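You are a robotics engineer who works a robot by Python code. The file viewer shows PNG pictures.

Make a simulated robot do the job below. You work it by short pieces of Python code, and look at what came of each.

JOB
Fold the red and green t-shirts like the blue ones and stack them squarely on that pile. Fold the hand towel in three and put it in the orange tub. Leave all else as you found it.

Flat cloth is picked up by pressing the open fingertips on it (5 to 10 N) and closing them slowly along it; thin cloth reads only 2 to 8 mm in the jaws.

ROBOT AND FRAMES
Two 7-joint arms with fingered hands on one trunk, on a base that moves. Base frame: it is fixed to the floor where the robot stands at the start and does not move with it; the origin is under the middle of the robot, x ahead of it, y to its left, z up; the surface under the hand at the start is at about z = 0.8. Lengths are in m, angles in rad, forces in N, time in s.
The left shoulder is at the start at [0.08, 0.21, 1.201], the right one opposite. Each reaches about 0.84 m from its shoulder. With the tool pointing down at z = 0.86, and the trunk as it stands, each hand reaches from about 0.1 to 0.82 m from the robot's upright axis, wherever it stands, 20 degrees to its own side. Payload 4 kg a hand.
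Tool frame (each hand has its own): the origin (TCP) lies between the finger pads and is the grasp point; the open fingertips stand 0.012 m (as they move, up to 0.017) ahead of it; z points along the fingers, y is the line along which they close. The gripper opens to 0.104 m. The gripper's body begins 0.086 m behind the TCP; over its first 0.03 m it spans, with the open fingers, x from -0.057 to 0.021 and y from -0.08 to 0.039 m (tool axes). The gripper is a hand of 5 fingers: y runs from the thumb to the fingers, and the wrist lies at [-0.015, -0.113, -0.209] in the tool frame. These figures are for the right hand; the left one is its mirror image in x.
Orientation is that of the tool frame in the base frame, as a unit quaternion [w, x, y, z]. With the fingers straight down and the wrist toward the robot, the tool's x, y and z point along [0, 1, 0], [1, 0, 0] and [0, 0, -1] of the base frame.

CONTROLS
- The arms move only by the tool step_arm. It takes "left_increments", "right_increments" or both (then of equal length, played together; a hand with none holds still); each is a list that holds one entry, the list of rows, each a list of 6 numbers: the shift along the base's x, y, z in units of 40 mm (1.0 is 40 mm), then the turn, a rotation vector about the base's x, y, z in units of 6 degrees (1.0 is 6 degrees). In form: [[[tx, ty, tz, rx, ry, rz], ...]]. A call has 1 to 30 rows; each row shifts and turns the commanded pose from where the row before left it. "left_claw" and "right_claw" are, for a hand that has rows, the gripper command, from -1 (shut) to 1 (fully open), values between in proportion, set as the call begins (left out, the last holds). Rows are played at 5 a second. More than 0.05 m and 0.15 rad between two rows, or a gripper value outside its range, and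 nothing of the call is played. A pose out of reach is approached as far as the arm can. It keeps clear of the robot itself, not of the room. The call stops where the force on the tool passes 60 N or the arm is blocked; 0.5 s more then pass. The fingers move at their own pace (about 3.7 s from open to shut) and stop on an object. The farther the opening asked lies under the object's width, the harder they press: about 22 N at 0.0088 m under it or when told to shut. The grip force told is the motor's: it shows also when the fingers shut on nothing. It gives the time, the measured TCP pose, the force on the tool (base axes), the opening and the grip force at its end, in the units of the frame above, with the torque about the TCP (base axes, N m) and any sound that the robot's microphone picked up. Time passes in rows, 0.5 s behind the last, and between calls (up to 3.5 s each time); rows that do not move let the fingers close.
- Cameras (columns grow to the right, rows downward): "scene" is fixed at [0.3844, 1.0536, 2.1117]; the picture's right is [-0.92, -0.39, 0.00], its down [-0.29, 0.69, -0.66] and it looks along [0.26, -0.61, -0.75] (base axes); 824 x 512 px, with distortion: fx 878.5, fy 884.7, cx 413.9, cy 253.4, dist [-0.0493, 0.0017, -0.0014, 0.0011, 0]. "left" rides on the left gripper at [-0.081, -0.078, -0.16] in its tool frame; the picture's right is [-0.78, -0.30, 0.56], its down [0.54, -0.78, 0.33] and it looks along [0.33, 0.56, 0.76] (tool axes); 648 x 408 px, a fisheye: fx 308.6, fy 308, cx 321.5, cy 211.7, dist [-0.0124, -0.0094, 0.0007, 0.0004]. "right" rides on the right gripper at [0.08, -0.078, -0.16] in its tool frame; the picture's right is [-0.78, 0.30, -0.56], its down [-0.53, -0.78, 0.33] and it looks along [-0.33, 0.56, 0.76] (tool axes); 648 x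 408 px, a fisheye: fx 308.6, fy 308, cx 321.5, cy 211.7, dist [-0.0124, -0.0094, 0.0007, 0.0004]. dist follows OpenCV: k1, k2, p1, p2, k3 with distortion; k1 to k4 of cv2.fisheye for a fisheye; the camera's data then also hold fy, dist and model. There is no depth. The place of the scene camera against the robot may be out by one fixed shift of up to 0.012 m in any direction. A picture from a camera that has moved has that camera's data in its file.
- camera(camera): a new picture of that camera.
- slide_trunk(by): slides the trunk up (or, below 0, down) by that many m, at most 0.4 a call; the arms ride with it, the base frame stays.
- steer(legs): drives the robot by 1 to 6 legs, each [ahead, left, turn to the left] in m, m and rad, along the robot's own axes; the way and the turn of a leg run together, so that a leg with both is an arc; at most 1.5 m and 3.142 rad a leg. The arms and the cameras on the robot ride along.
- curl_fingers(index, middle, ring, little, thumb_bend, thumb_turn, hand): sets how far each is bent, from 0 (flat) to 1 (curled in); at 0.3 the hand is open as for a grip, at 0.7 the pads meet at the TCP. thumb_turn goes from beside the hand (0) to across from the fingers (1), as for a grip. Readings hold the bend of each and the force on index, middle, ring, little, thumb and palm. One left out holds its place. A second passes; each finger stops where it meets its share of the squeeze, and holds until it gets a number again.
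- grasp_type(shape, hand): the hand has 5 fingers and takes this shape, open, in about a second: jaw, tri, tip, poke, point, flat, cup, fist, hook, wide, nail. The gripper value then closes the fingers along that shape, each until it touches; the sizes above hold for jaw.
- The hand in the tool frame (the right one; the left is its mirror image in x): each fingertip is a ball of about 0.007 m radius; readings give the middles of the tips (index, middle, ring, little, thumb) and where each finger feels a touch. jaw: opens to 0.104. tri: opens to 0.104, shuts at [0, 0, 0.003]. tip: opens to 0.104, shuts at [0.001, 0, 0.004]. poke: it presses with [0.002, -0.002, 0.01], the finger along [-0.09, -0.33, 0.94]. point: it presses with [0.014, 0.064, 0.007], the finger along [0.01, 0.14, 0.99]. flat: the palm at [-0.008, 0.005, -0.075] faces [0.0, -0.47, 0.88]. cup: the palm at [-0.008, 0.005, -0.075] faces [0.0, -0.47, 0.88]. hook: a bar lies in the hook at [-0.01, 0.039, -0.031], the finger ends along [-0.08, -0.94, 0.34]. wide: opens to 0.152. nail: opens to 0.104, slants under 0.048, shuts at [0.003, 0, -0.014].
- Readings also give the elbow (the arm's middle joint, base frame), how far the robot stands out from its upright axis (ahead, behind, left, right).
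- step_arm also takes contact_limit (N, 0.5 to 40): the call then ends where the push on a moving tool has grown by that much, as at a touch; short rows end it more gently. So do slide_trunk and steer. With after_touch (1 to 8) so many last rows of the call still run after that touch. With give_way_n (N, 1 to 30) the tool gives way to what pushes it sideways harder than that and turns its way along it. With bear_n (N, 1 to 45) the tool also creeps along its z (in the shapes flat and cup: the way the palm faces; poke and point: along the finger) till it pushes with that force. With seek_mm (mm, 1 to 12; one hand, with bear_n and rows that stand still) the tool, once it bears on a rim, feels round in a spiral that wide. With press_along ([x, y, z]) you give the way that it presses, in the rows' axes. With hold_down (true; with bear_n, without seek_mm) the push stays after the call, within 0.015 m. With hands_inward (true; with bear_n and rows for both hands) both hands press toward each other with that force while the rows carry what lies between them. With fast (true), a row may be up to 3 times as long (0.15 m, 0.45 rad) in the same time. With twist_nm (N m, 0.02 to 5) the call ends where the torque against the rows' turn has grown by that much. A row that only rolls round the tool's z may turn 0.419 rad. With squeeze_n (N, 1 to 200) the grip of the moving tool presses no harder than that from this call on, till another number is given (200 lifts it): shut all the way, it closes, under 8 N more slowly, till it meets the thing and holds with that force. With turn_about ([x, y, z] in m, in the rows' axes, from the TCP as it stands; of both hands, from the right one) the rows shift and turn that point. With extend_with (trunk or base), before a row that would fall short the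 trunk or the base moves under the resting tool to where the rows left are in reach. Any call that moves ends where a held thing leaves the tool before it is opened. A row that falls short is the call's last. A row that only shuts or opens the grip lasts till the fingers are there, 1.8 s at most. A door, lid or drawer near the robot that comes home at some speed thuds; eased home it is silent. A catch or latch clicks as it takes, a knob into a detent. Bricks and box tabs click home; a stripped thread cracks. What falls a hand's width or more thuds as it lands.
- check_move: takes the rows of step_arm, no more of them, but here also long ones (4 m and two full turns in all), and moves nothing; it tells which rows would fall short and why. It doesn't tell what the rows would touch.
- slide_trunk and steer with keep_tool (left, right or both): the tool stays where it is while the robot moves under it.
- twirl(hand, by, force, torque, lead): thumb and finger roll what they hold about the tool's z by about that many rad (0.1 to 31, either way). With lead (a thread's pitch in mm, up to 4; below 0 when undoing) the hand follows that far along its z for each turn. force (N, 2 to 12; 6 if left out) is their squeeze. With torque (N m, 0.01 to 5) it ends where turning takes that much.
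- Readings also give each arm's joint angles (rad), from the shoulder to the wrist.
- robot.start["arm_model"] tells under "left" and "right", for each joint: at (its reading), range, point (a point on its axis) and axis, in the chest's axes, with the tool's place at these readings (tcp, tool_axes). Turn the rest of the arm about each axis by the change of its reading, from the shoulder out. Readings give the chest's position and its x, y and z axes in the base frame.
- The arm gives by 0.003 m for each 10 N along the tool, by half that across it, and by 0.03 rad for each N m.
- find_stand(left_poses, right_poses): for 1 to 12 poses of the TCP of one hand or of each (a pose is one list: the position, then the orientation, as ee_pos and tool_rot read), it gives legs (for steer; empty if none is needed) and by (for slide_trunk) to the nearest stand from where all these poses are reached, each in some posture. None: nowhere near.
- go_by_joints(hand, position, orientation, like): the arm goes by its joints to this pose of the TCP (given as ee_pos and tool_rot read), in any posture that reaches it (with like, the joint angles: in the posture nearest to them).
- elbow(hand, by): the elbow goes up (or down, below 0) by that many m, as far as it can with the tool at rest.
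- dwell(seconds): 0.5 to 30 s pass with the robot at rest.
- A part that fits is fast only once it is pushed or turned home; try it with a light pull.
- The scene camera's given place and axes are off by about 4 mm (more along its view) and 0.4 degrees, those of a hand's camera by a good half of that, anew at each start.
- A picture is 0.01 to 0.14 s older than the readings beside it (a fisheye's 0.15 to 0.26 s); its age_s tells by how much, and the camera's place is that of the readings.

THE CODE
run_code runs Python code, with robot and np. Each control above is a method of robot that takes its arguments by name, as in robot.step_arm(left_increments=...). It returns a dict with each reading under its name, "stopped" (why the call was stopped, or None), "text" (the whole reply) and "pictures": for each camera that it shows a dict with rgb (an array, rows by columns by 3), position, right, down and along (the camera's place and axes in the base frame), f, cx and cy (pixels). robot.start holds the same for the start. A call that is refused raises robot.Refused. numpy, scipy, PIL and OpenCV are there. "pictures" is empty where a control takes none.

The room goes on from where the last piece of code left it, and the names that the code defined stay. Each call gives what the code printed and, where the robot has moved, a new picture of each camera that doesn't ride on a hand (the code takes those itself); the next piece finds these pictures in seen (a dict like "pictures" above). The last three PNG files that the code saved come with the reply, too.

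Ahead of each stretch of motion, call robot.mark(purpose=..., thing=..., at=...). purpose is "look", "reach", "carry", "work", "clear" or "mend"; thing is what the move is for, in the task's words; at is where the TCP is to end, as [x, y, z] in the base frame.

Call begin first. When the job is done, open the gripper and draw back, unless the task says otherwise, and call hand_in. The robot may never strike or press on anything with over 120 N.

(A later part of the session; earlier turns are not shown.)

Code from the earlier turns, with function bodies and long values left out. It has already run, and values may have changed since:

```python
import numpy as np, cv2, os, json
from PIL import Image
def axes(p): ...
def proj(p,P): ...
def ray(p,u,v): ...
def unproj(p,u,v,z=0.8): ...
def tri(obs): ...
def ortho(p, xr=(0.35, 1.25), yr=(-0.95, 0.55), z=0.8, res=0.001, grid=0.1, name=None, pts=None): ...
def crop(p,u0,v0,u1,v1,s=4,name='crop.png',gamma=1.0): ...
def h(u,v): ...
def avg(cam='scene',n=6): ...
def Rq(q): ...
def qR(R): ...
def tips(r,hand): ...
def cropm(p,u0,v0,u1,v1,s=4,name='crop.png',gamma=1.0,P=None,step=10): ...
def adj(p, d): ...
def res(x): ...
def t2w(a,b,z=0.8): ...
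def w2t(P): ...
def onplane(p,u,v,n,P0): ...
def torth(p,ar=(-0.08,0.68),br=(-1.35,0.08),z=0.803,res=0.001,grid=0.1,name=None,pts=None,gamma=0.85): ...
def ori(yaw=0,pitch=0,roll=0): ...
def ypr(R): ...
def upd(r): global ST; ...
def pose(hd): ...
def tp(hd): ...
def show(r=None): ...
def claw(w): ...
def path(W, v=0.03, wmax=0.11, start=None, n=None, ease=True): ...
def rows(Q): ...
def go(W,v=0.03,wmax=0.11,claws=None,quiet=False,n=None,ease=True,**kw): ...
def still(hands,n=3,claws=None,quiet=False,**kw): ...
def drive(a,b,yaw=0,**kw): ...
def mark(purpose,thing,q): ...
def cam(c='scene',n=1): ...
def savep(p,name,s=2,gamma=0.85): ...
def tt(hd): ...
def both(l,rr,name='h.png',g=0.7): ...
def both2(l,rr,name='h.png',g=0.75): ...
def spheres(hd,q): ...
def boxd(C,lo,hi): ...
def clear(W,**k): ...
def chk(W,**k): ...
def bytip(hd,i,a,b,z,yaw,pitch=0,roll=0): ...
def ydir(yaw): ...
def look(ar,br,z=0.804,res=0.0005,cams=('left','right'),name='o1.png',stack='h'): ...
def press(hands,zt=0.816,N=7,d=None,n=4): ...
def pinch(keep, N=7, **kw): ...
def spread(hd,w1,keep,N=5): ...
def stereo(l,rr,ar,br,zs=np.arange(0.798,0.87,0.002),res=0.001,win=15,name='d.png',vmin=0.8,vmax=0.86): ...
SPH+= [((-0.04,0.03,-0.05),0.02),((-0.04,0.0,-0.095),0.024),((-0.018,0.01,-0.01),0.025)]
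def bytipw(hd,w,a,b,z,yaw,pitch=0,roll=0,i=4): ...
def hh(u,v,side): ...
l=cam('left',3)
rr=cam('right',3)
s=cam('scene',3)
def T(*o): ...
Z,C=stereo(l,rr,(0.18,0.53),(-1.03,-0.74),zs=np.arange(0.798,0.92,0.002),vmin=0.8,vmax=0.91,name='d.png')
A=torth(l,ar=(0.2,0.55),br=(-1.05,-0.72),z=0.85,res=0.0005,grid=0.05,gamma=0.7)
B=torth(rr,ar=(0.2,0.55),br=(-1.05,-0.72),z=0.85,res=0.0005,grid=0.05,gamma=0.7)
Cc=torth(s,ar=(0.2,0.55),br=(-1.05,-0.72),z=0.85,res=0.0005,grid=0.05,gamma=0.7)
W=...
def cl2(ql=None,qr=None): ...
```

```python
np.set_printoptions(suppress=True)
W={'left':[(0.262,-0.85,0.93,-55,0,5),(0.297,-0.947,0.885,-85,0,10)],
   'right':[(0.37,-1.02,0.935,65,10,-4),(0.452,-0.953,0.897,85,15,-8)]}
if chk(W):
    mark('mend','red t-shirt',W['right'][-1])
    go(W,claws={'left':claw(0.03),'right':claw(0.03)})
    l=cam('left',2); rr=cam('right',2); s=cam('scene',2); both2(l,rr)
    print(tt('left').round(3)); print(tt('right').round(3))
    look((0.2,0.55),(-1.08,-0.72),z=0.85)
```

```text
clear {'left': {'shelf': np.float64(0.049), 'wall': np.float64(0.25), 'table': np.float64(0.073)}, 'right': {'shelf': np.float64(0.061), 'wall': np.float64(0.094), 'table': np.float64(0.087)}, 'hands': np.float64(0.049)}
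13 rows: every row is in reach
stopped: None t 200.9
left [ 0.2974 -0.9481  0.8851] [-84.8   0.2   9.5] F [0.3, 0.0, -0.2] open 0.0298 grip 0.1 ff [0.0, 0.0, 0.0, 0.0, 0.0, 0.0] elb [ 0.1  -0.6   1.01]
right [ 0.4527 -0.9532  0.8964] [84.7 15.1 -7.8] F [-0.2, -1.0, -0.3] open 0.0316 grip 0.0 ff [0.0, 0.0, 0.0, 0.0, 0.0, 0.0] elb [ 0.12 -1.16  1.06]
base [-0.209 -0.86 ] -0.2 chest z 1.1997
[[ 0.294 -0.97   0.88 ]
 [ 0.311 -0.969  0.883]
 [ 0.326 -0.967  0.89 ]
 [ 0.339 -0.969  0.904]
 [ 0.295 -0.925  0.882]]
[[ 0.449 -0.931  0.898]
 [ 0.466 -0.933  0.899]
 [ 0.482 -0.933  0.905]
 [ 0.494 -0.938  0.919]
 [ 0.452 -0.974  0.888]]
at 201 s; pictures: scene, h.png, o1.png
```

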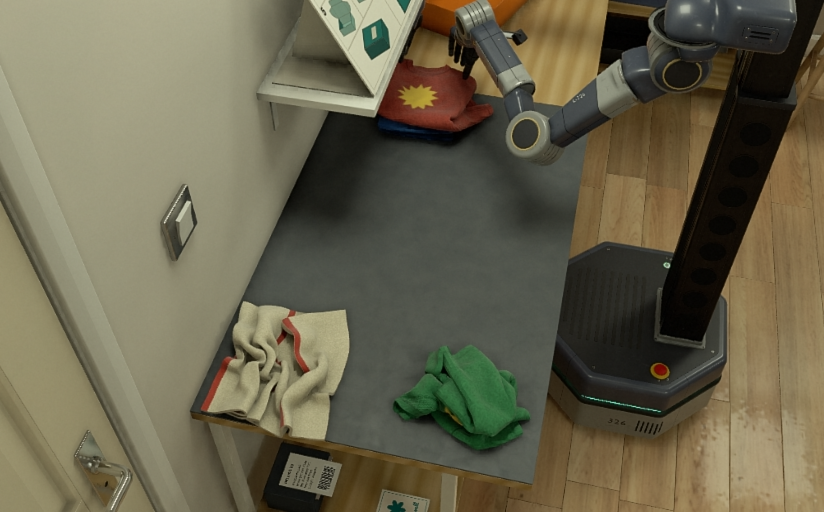

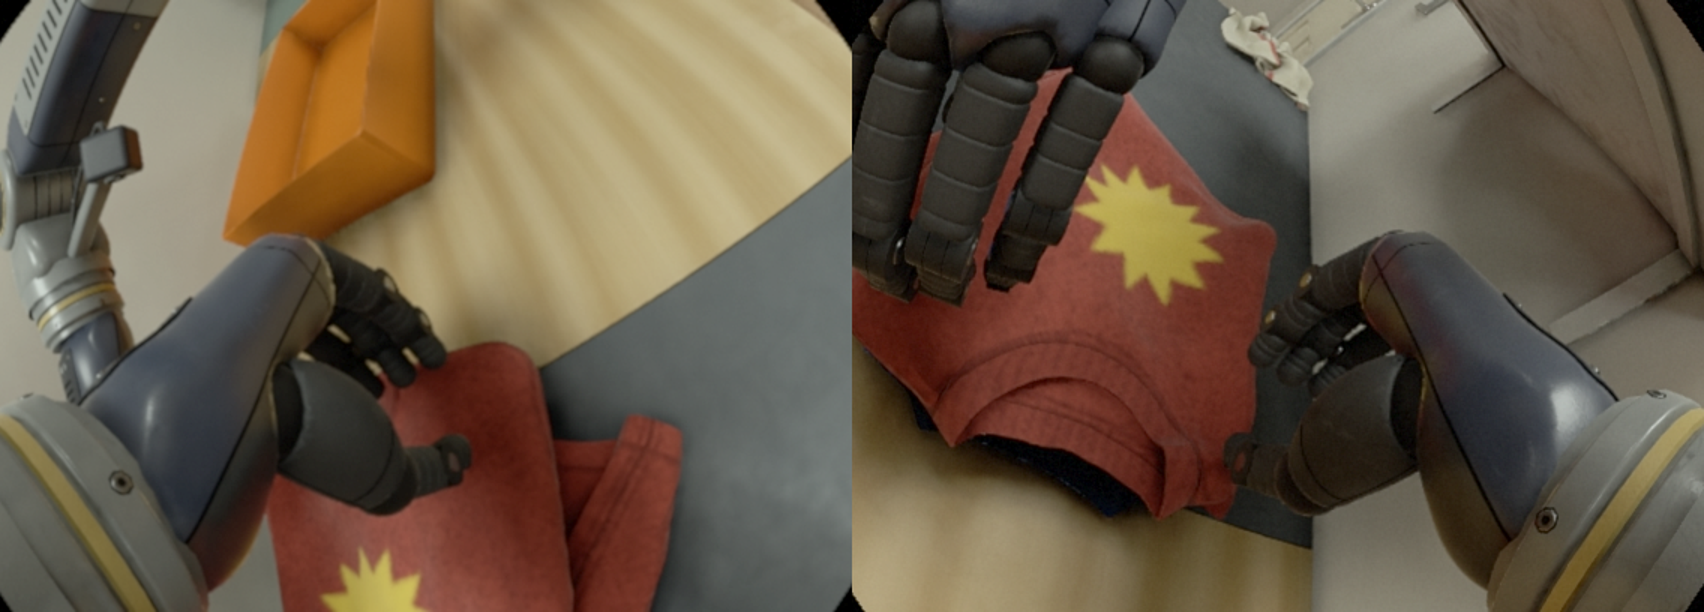

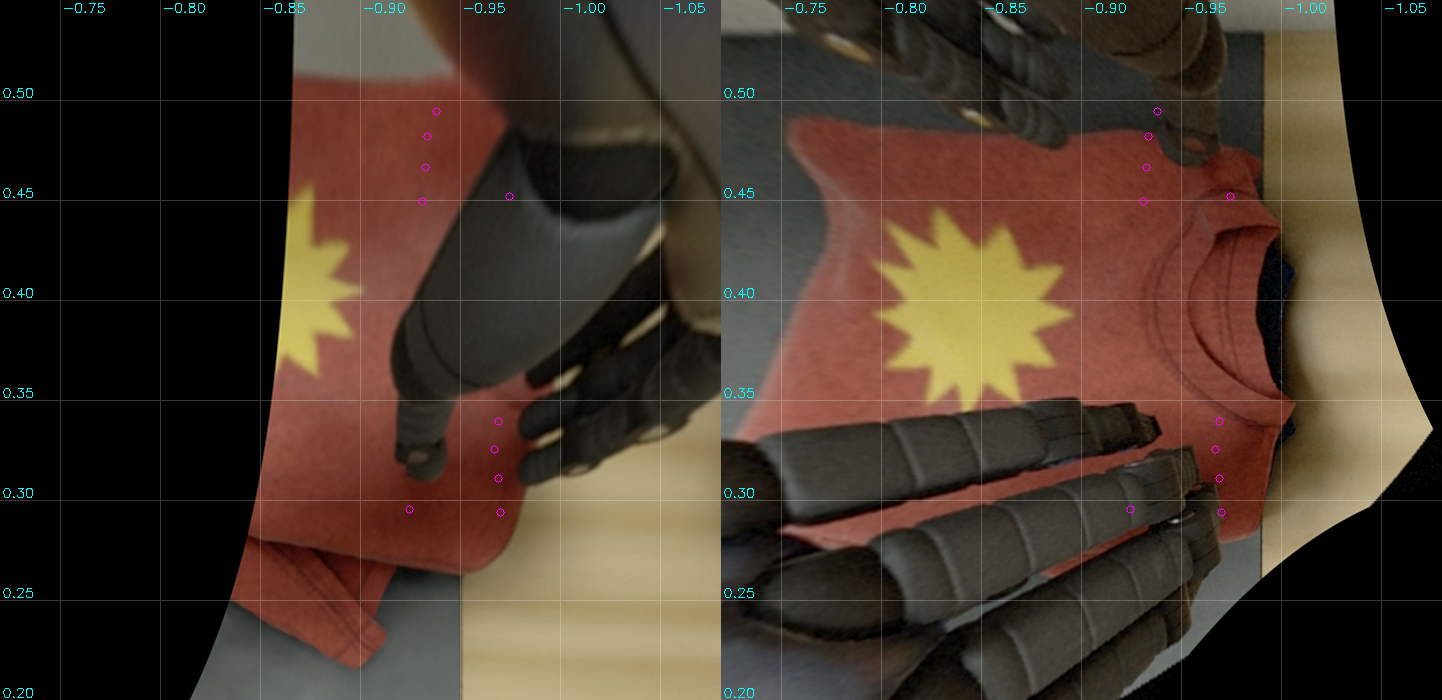

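```python
Ltub=l
mark('mend','red t-shirt',(0.456,-0.947,0.842))
r=press(['left','right'],zt={'left':0.842,'right':0.846},N=4,d={'left':(0.007,0.005),'right':(0.004,0.007)}); show(r)
r=pinch({'left':0,'right':0},N=4)
l=cam('left',2); rr=cam('right',2); both2(l,rr)
```

```text
stopped: None t 202.6
left [ 0.3007 -0.9456  0.8517] [-85.6   0.7   9.6] F [-4.2, -3.8, 4.7] open 0.0282 grip 0.0 ff [0.0, 0.1, 0.0, 0.1, 0.0, 0.0] elb [ 0.09 -0.6   0.99]
right [ 0.4564 -0.9485  0.8597] [85.1 15.1 -8.5] F [1.7, 1.0, 6.4] open 0.0236 grip 0.9 ff [0.0, 0.1, 0.0, 0.0, 0.0, 0.0] elb [ 0.13 -1.14  1.06]
base [-0.209 -0.86 ] -0.2 chest z 1.1997
stopped: None t 206.1
left [ 0.3023 -0.9436  0.8509] [-85.2   0.3   9.6] F [-2.0, -1.9, 4.1] open 0.0 grip 22.0 ff [0.0, 0.0, 0.0, 0.0, 0.1, 0.1] elb [ 0.09 -0.6   0.99]
right [ 0.4545 -0.9475  0.8574] [85.1 15.3 -8.1] F [-1.4, 0.5, 3.5] open 0.0022 grip 22.4 ff [0.1, 0.1, 0.0, 0.1, 0.1, 0.0] elb [ 0.13 -1.14  1.06]
base [-0.209 -0.86 ] -0.2 chest z 1.1998
at 206 s; pictures: scene, h.png
```

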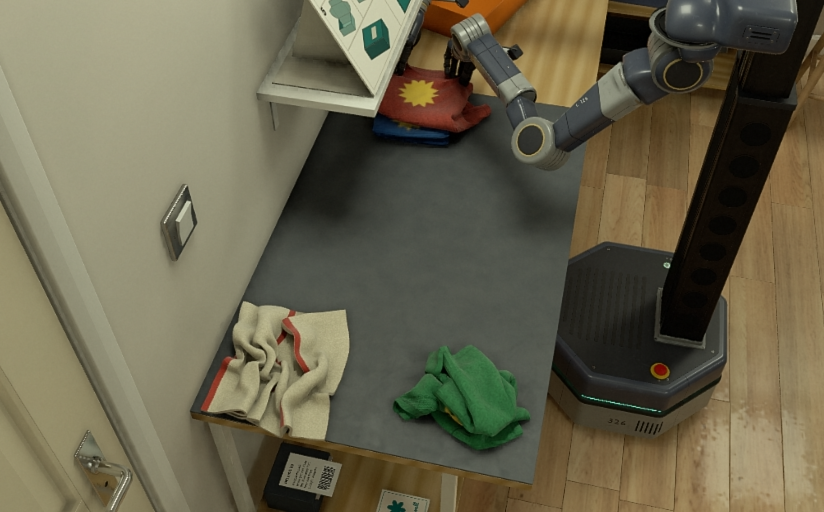

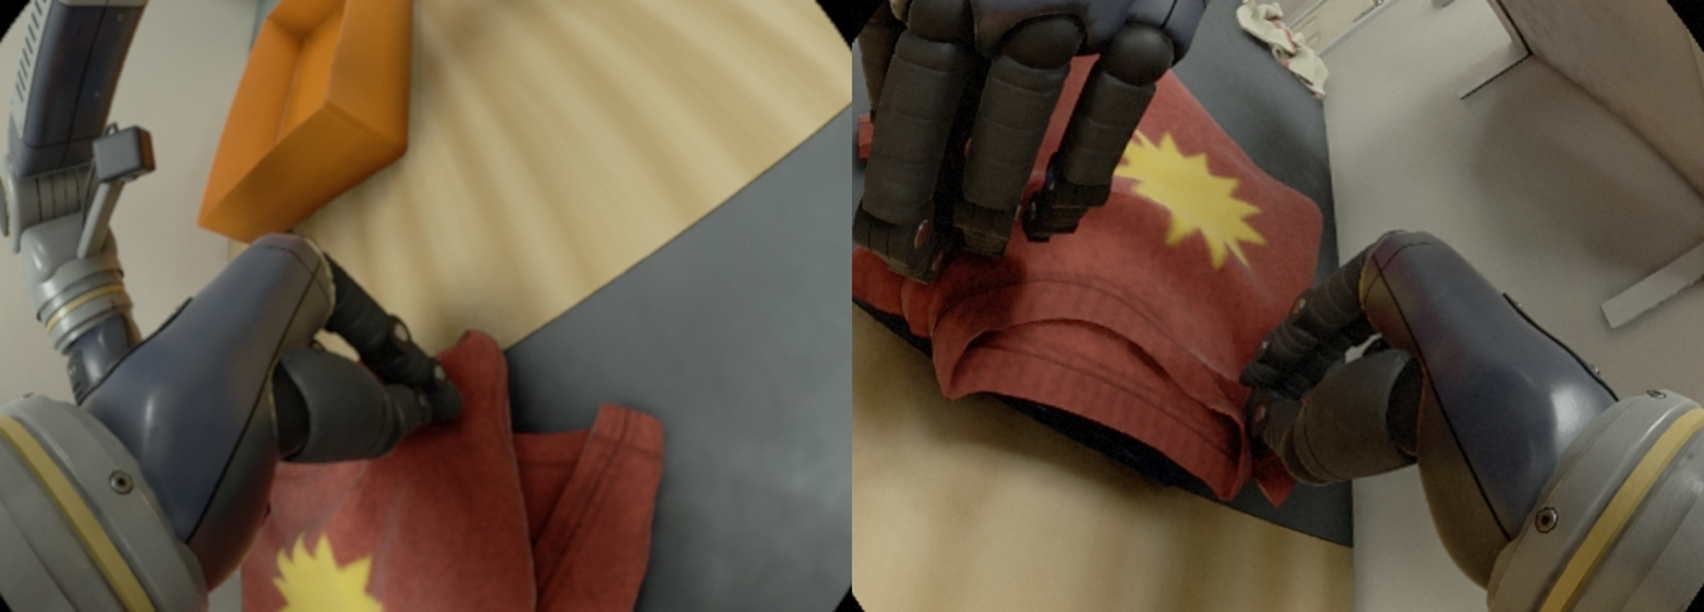

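```python
W={'left':[(0.301,-0.935,0.89,-85,0,10),(0.299,-0.89,0.935,-82,-3,11)],
   'right':[(0.455,-0.938,0.895,85,24,-9),(0.455,-0.892,0.937,85,40,-10)]}
if chk(W):
    mark('mend','red t-shirt',W['right'][-1])
    go(W,v=0.025)
    l=cam('left',2); rr=cam('right',2); s=cam('scene',2); both2(l,rr); cropm(s,340,20,540,170,7,'c3.png',0.8)
```

```text
clear {'left': {'shelf': np.float64(0.045), 'wall': np.float64(0.244), 'table': np.float64(0.039)}, 'right': {'shelf': np.float64(0.041), 'wall': np.float64(0.092), 'table': np.float64(0.047)}, 'hands': np.float64(0.045)}
5 rows: every row is in reach
stopped: None t 208.3
left [ 0.3001 -0.8892  0.9334] [-82.   -3.3  10.9] F [-0.5, 0.4, -0.3] open 0.0 grip 22.3 ff [0.0, 0.0, 0.1, 0.0, 0.1, 0.0] elb [ 0.1  -0.57  1.02]
right [ 0.4547 -0.8918  0.9354] [84.5 39.7 -9.8] F [0.3, 0.7, 0.4] open 0.0 grip 21.9 ff [0.0, 0.1, 0.1, 0.1, 0.0, 0.0] elb [ 0.11 -1.13  1.03]
base [-0.209 -0.86 ] -0.2 chest z 1.1997
at 208 s; pictures: scene, h.png, c3.png
```

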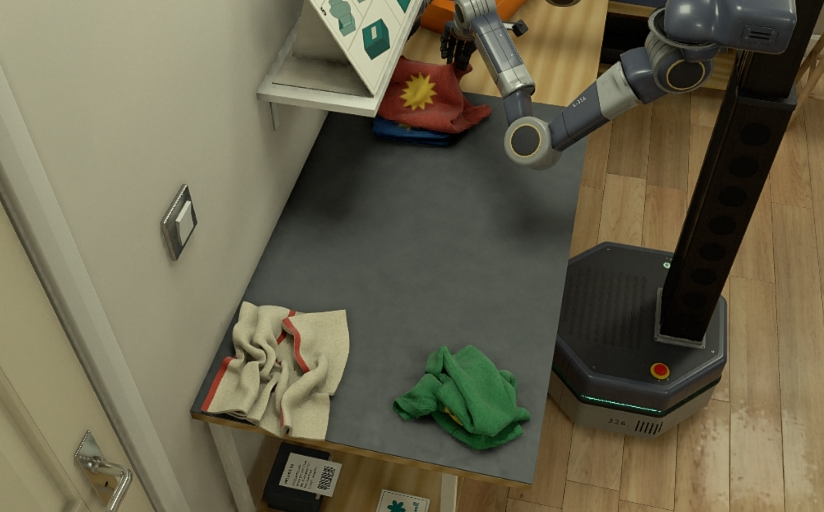

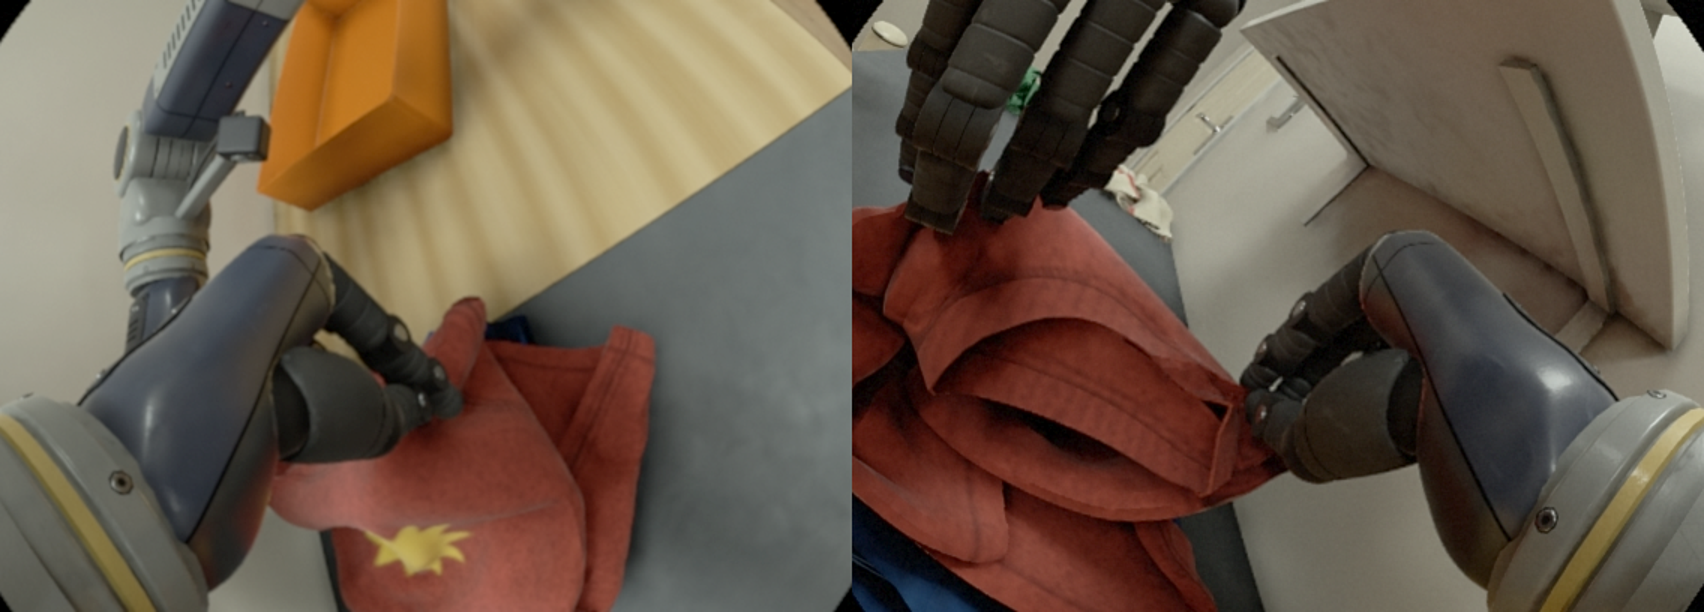

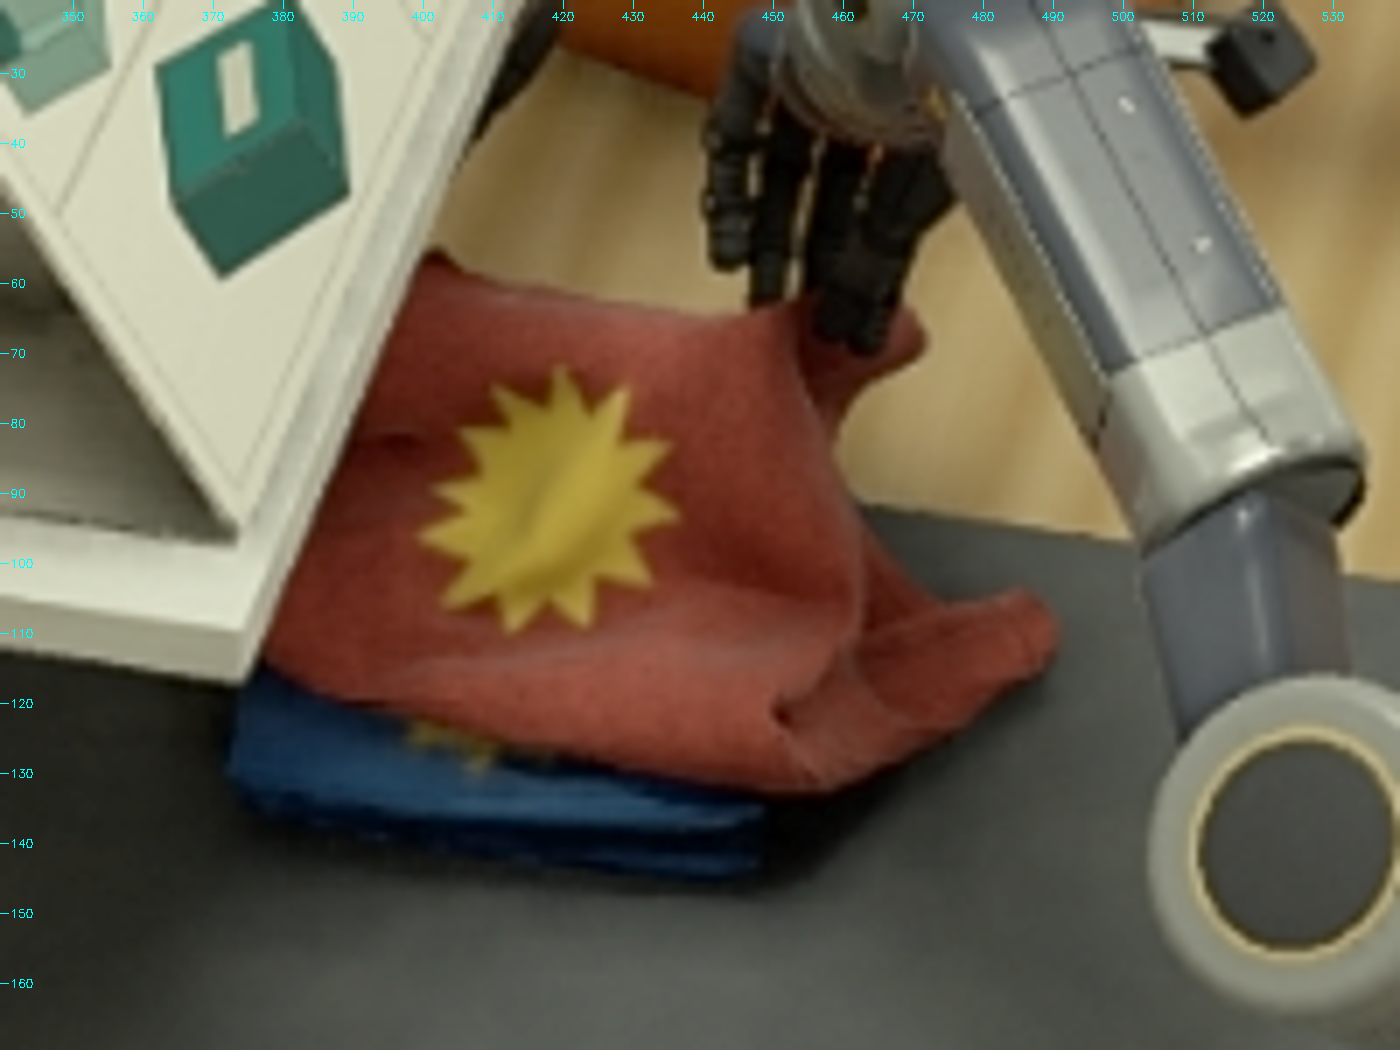

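```python
W={'left':[(0.298,-0.80,0.958,-76,-6,12),(0.298,-0.70,0.95,-70,-8,12),(0.298,-0.615,0.925,-66,-8,12)],
   'right':[(0.455,-0.80,0.958,85,47,-10),(0.455,-0.70,0.95,82,47,-10),(0.455,-0.615,0.925,80,45,-10)]}
if chk(W):
    mark('mend','red t-shirt',W['right'][-1])
    go(W,v=0.025)
    l=cam('left',2); rr=cam('right',2); s=cam('scene',2); both2(l,rr); cropm(s,320,40,540,220,6,'c3.png',0.8)
```

```text
clear {'left': {'shelf': np.float64(0.047), 'wall': np.float64(0.24), 'table': np.float64(0.112)}, 'right': {'shelf': np.float64(0.017), 'wall': np.float64(0.096), 'table': np.float64(0.111)}, 'hands': np.float64(0.038)}
11 rows: right hand would fall short: row 11 (row 11: joint 4 at its end (1 is at the shoulder); short by 0.018 m and 0.017 rad; the last pose is in reach with the trunk moved by -0.1 m; with extend_with the robot looks for a place from which the rows are in reach)
at 208 s; pictures: scene
```

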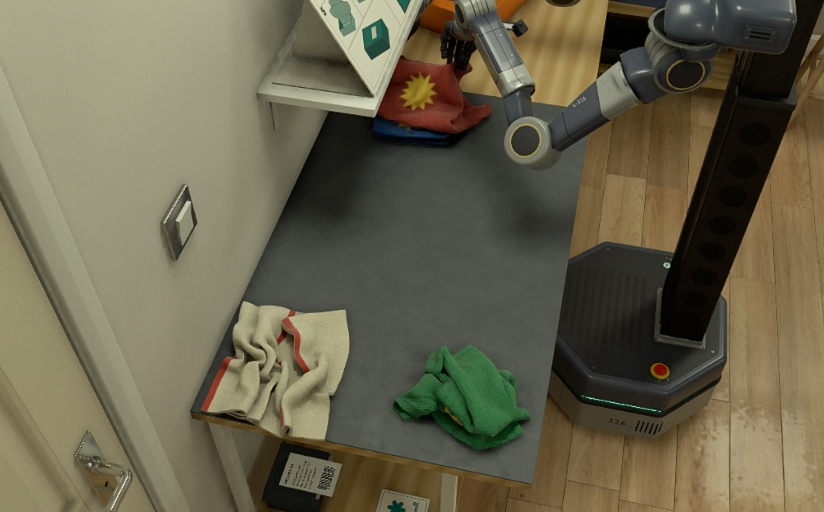

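```python
W={'left':[(0.298,-0.80,0.956,-76,-6,12),(0.298,-0.68,0.94,-70,-8,12)],
   'right':[(0.455,-0.80,0.956,85,47,-10),(0.455,-0.68,0.94,82,47,-10)]}
if chk(W):
    mark('mend','red t-shirt',W['right'][-1])
    go(W,v=0.025)
    l=cam('left',2); rr=cam('right',2); s=cam('scene',2); both2(l,rr); cropm(s,320,40,540,220,6,'c3.png',0.8)
```

```text
clear {'left': {'shelf': np.float64(0.048), 'wall': np.float64(0.242), 'table': np.float64(0.121)}, 'right': {'shelf': np.float64(0.02), 'wall': np.float64(0.096), 'table': np.float64(0.124)}, 'hands': np.float64(0.043)}
9 rows: every row is in reach
stopped: stopped in row 3 (right hand): the held thing left the tool; the commanded pose is now the measured one t 209.2
left [ 0.299  -0.8524  0.9469] [-79.4  -4.3  11.6] F [-0.1, 0.0, -1.4] open 0.0 grip 22.0 ff [0.0, 0.1, 0.1, 0.1, 0.1, 0.0] elb [ 0.09 -0.55  1.02]
right [ 0.4546 -0.8531  0.9475] [85.  44.  -9.7] F [0.1, 0.1, -0.4] open 0.0 grip 19.9 ff [0.0, 0.1, 0.1, 0.0, 0.1, 0.1] elb [ 0.11 -1.11  1.03]
base [-0.209 -0.86 ] -0.2 chest z 1.2002
at 212 s; pictures: scene, h.png, c3.png
```

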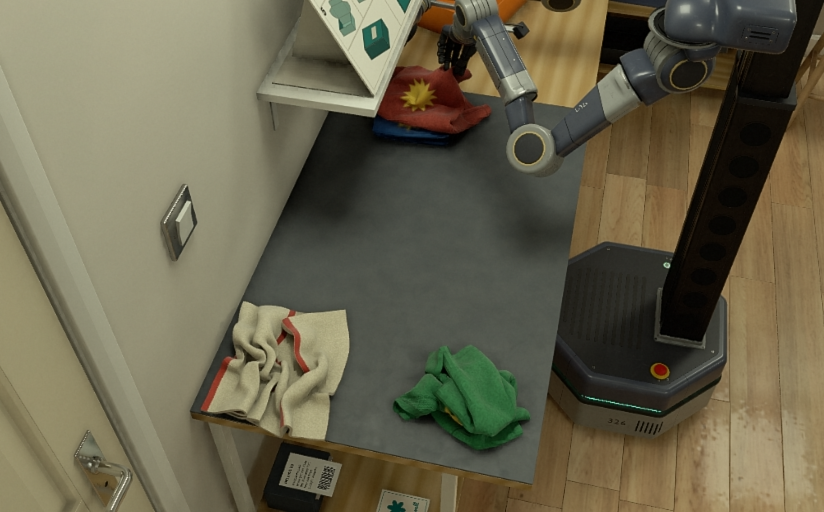

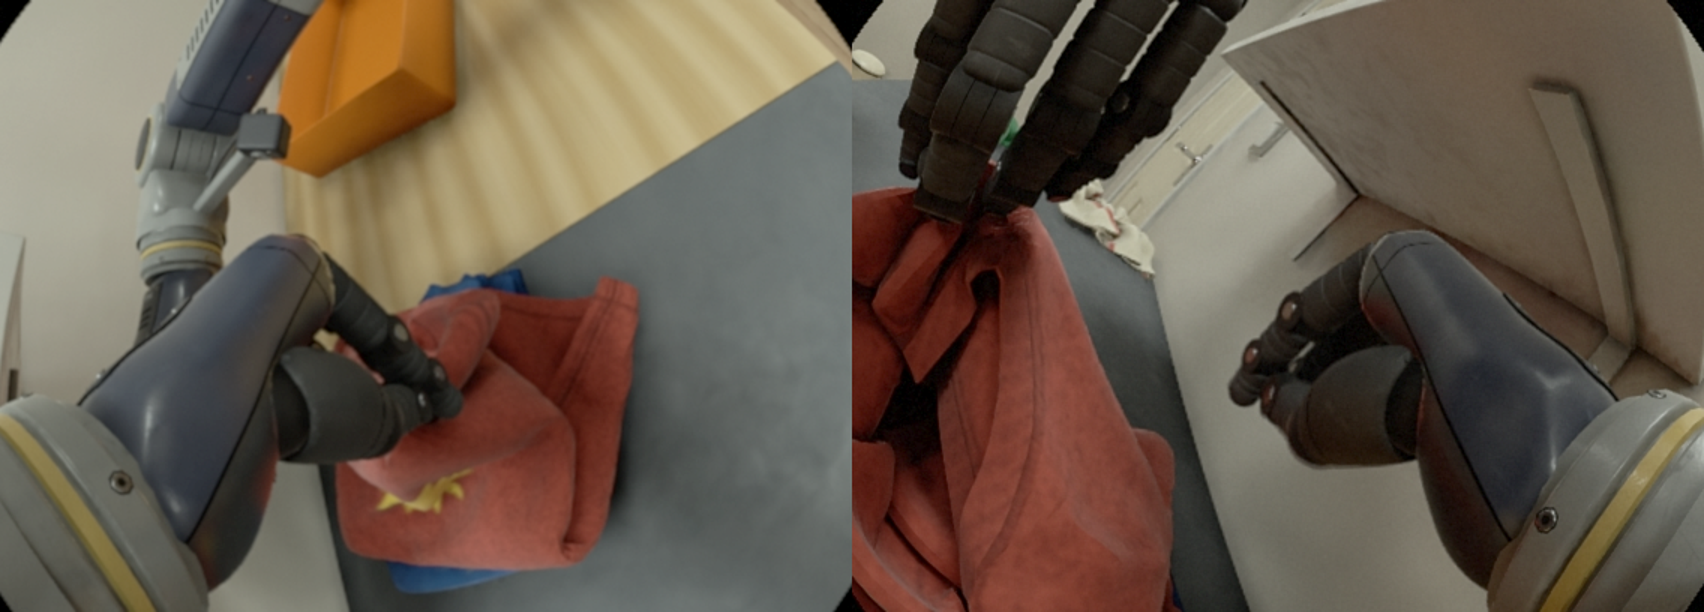

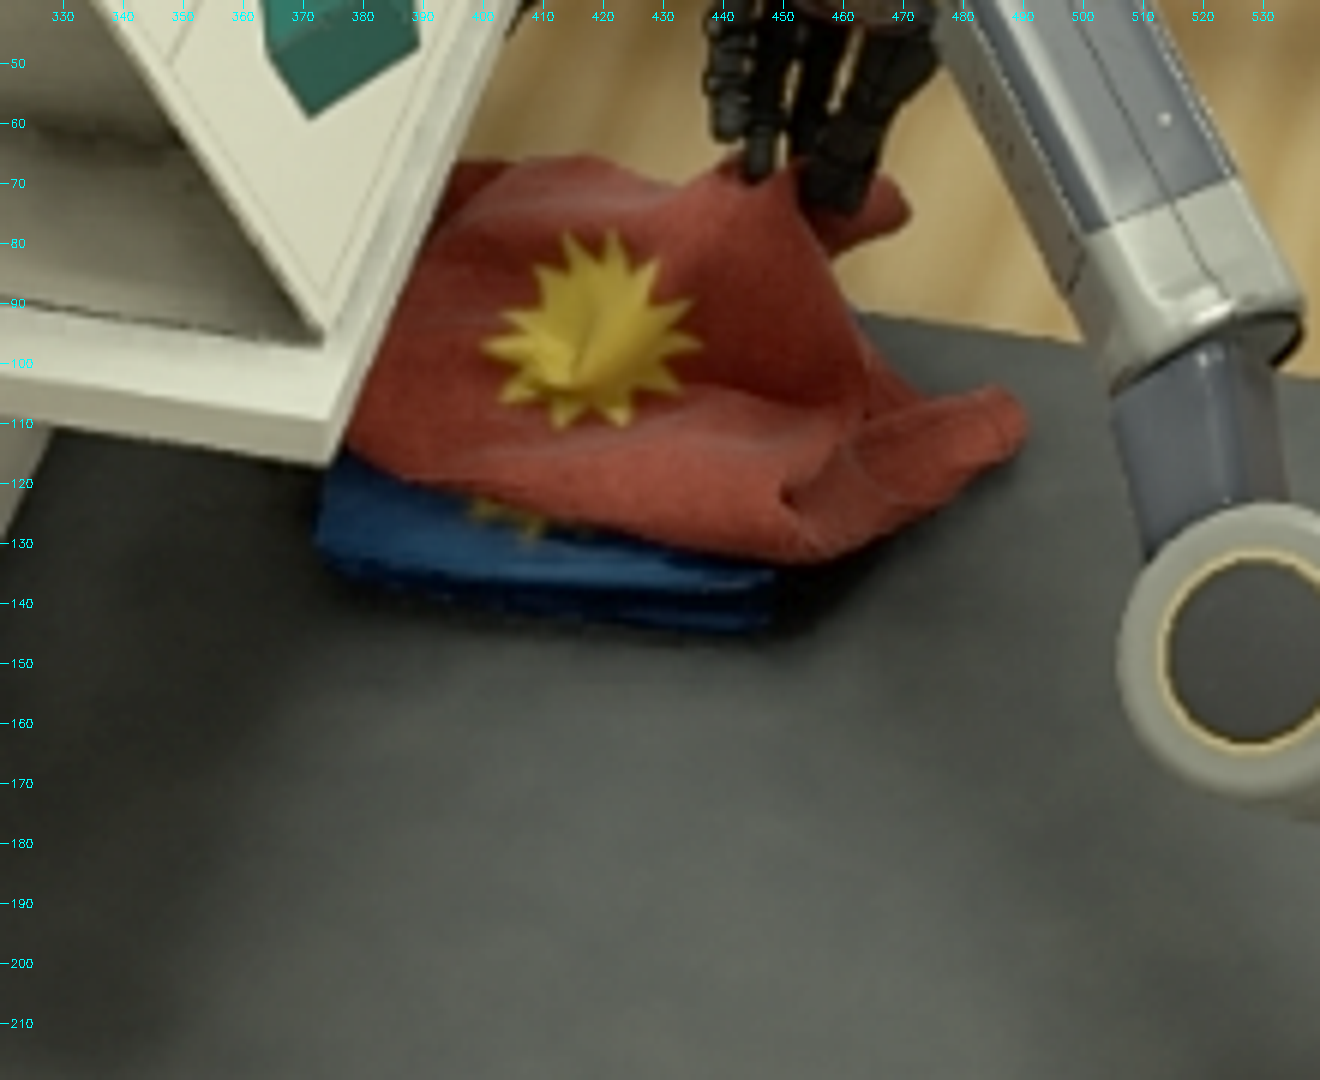

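```python
cropm(rr,0,90,320,408,4,'c1.png',0.7)
cropm(l,240,160,480,408,5,'c2.png',0.7)
cropm(s,370,50,500,140,10,'c3.png',0.7)
print(w2t(rr['position']),w2t(l['position']))
```

```text
[ 0.33508708 -0.99689499  0.99616834] [ 0.17854775 -0.80632554  1.0926669 ]
at 212 s; pictures: c1.png, c2.png, c3.png
```

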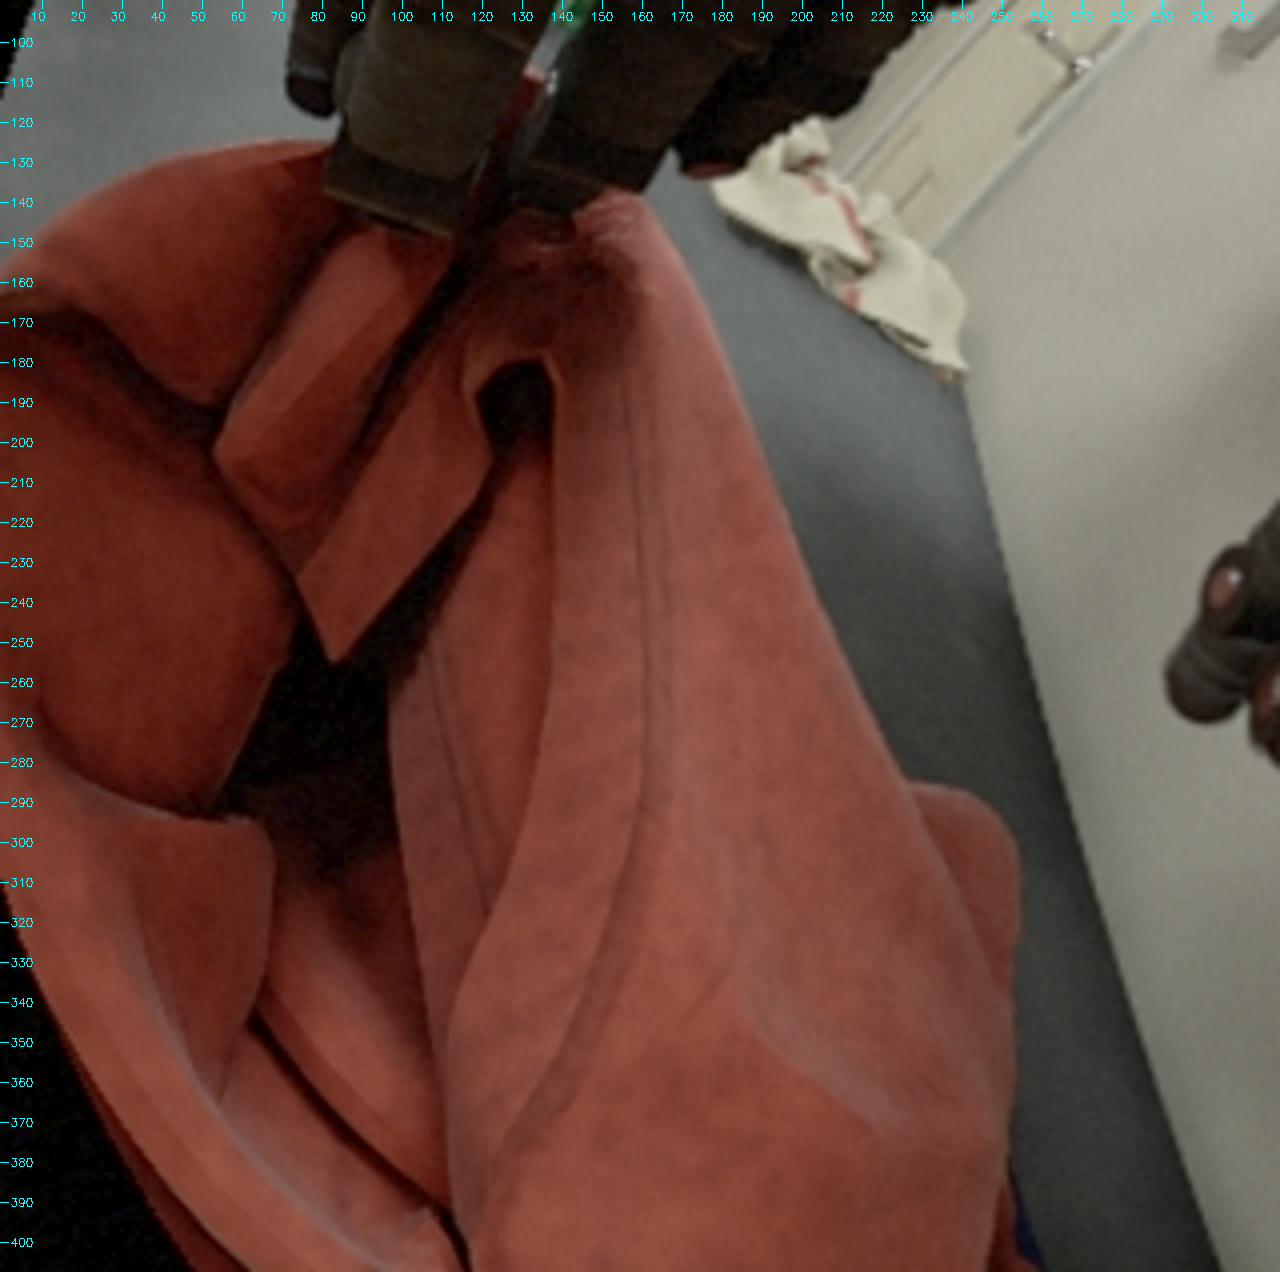

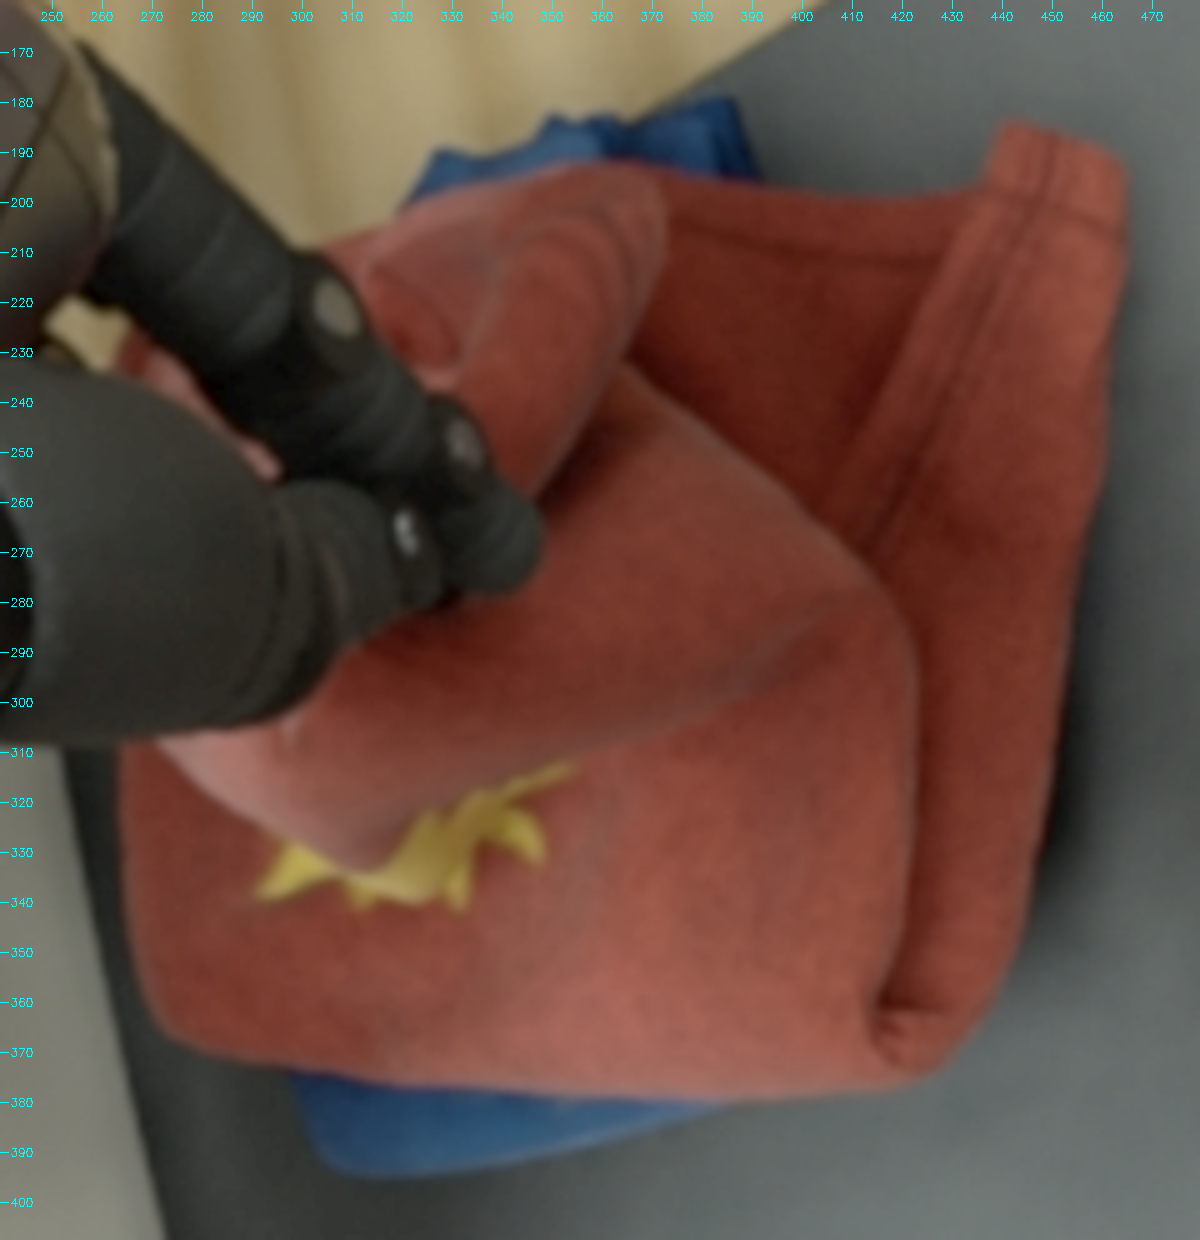

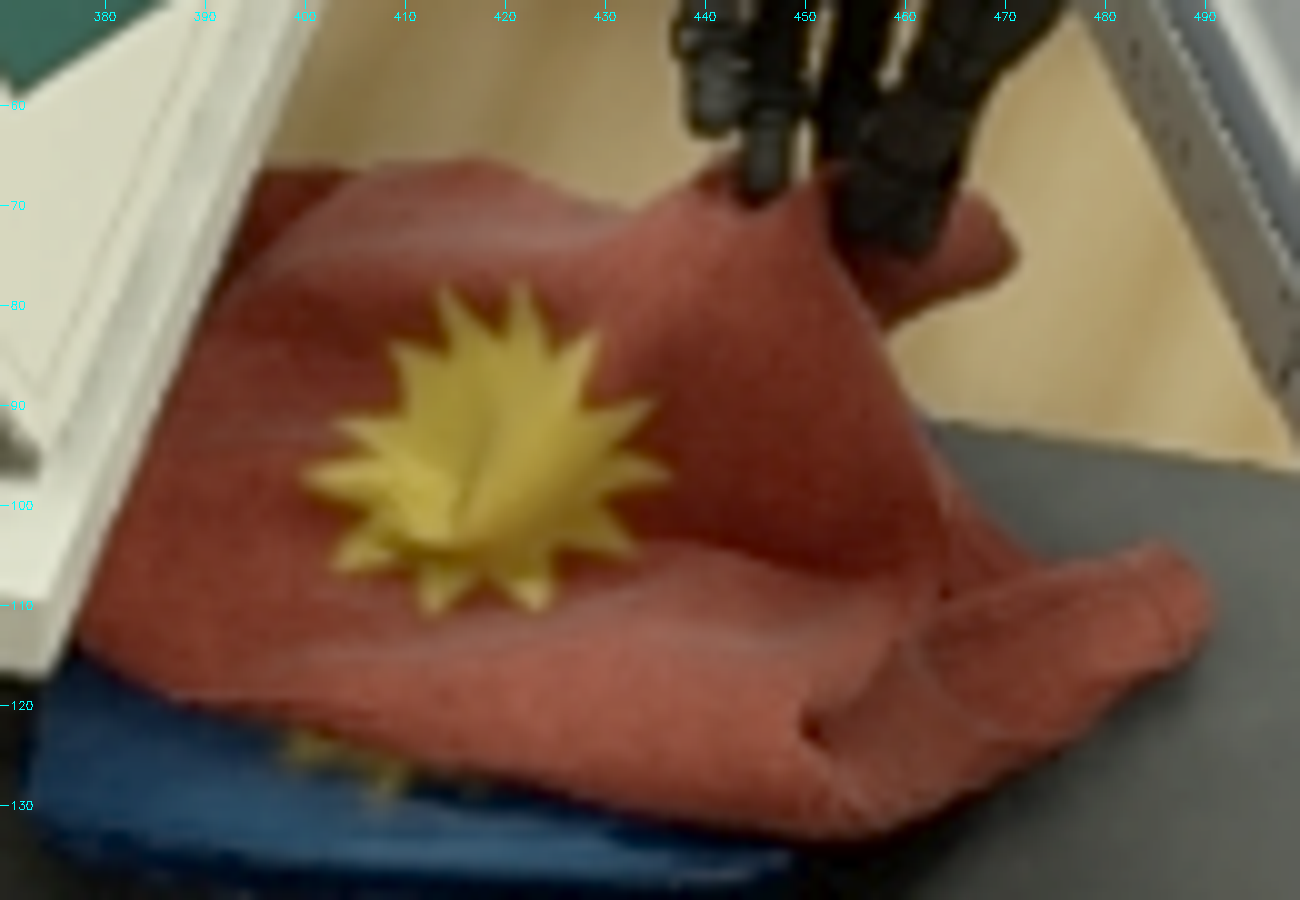

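```python
W={'left':[(0.305,-0.76,0.965,-74,-5,14),(0.315,-0.63,0.945,-66,-8,16)]}
if chk(W):
    mark('mend','red t-shirt',W['left'][-1])
    go(W,v=0.025)
    l=cam('left',2); rr=cam('right',2); s=cam('scene',2); both2(l,rr); cropm(s,320,40,540,220,6,'c3.png',0.8)
```

```text
clear {'left': {'shelf': np.float64(0.039), 'wall': np.float64(0.227), 'table': np.float64(0.133)}}
9 rows: every row is in reach
stopped: None t 215.2
left [ 0.3154 -0.6311  0.9457] [-65.9  -7.9  16.1] F [0.0, 0.4, -1.6] open 0.0 grip 21.8 ff [0.1, 0.0, 0.0, 0.0, 0.0, 0.0] elb [ 0.01 -0.47  1.  ]
right [ 0.4543 -0.8532  0.9475] [85.  44.  -9.7] F [-0.3, -0.2, -0.8] open 0.0015 grip 2.7 ff [0.2, 0.0, 0.0, 0.1, 0.1, 0.1] elb [ 0.11 -1.11  1.03]
base [-0.209 -0.86 ] -0.2 chest z 1.2
at 215 s; pictures: scene, h.png, c3.png
```

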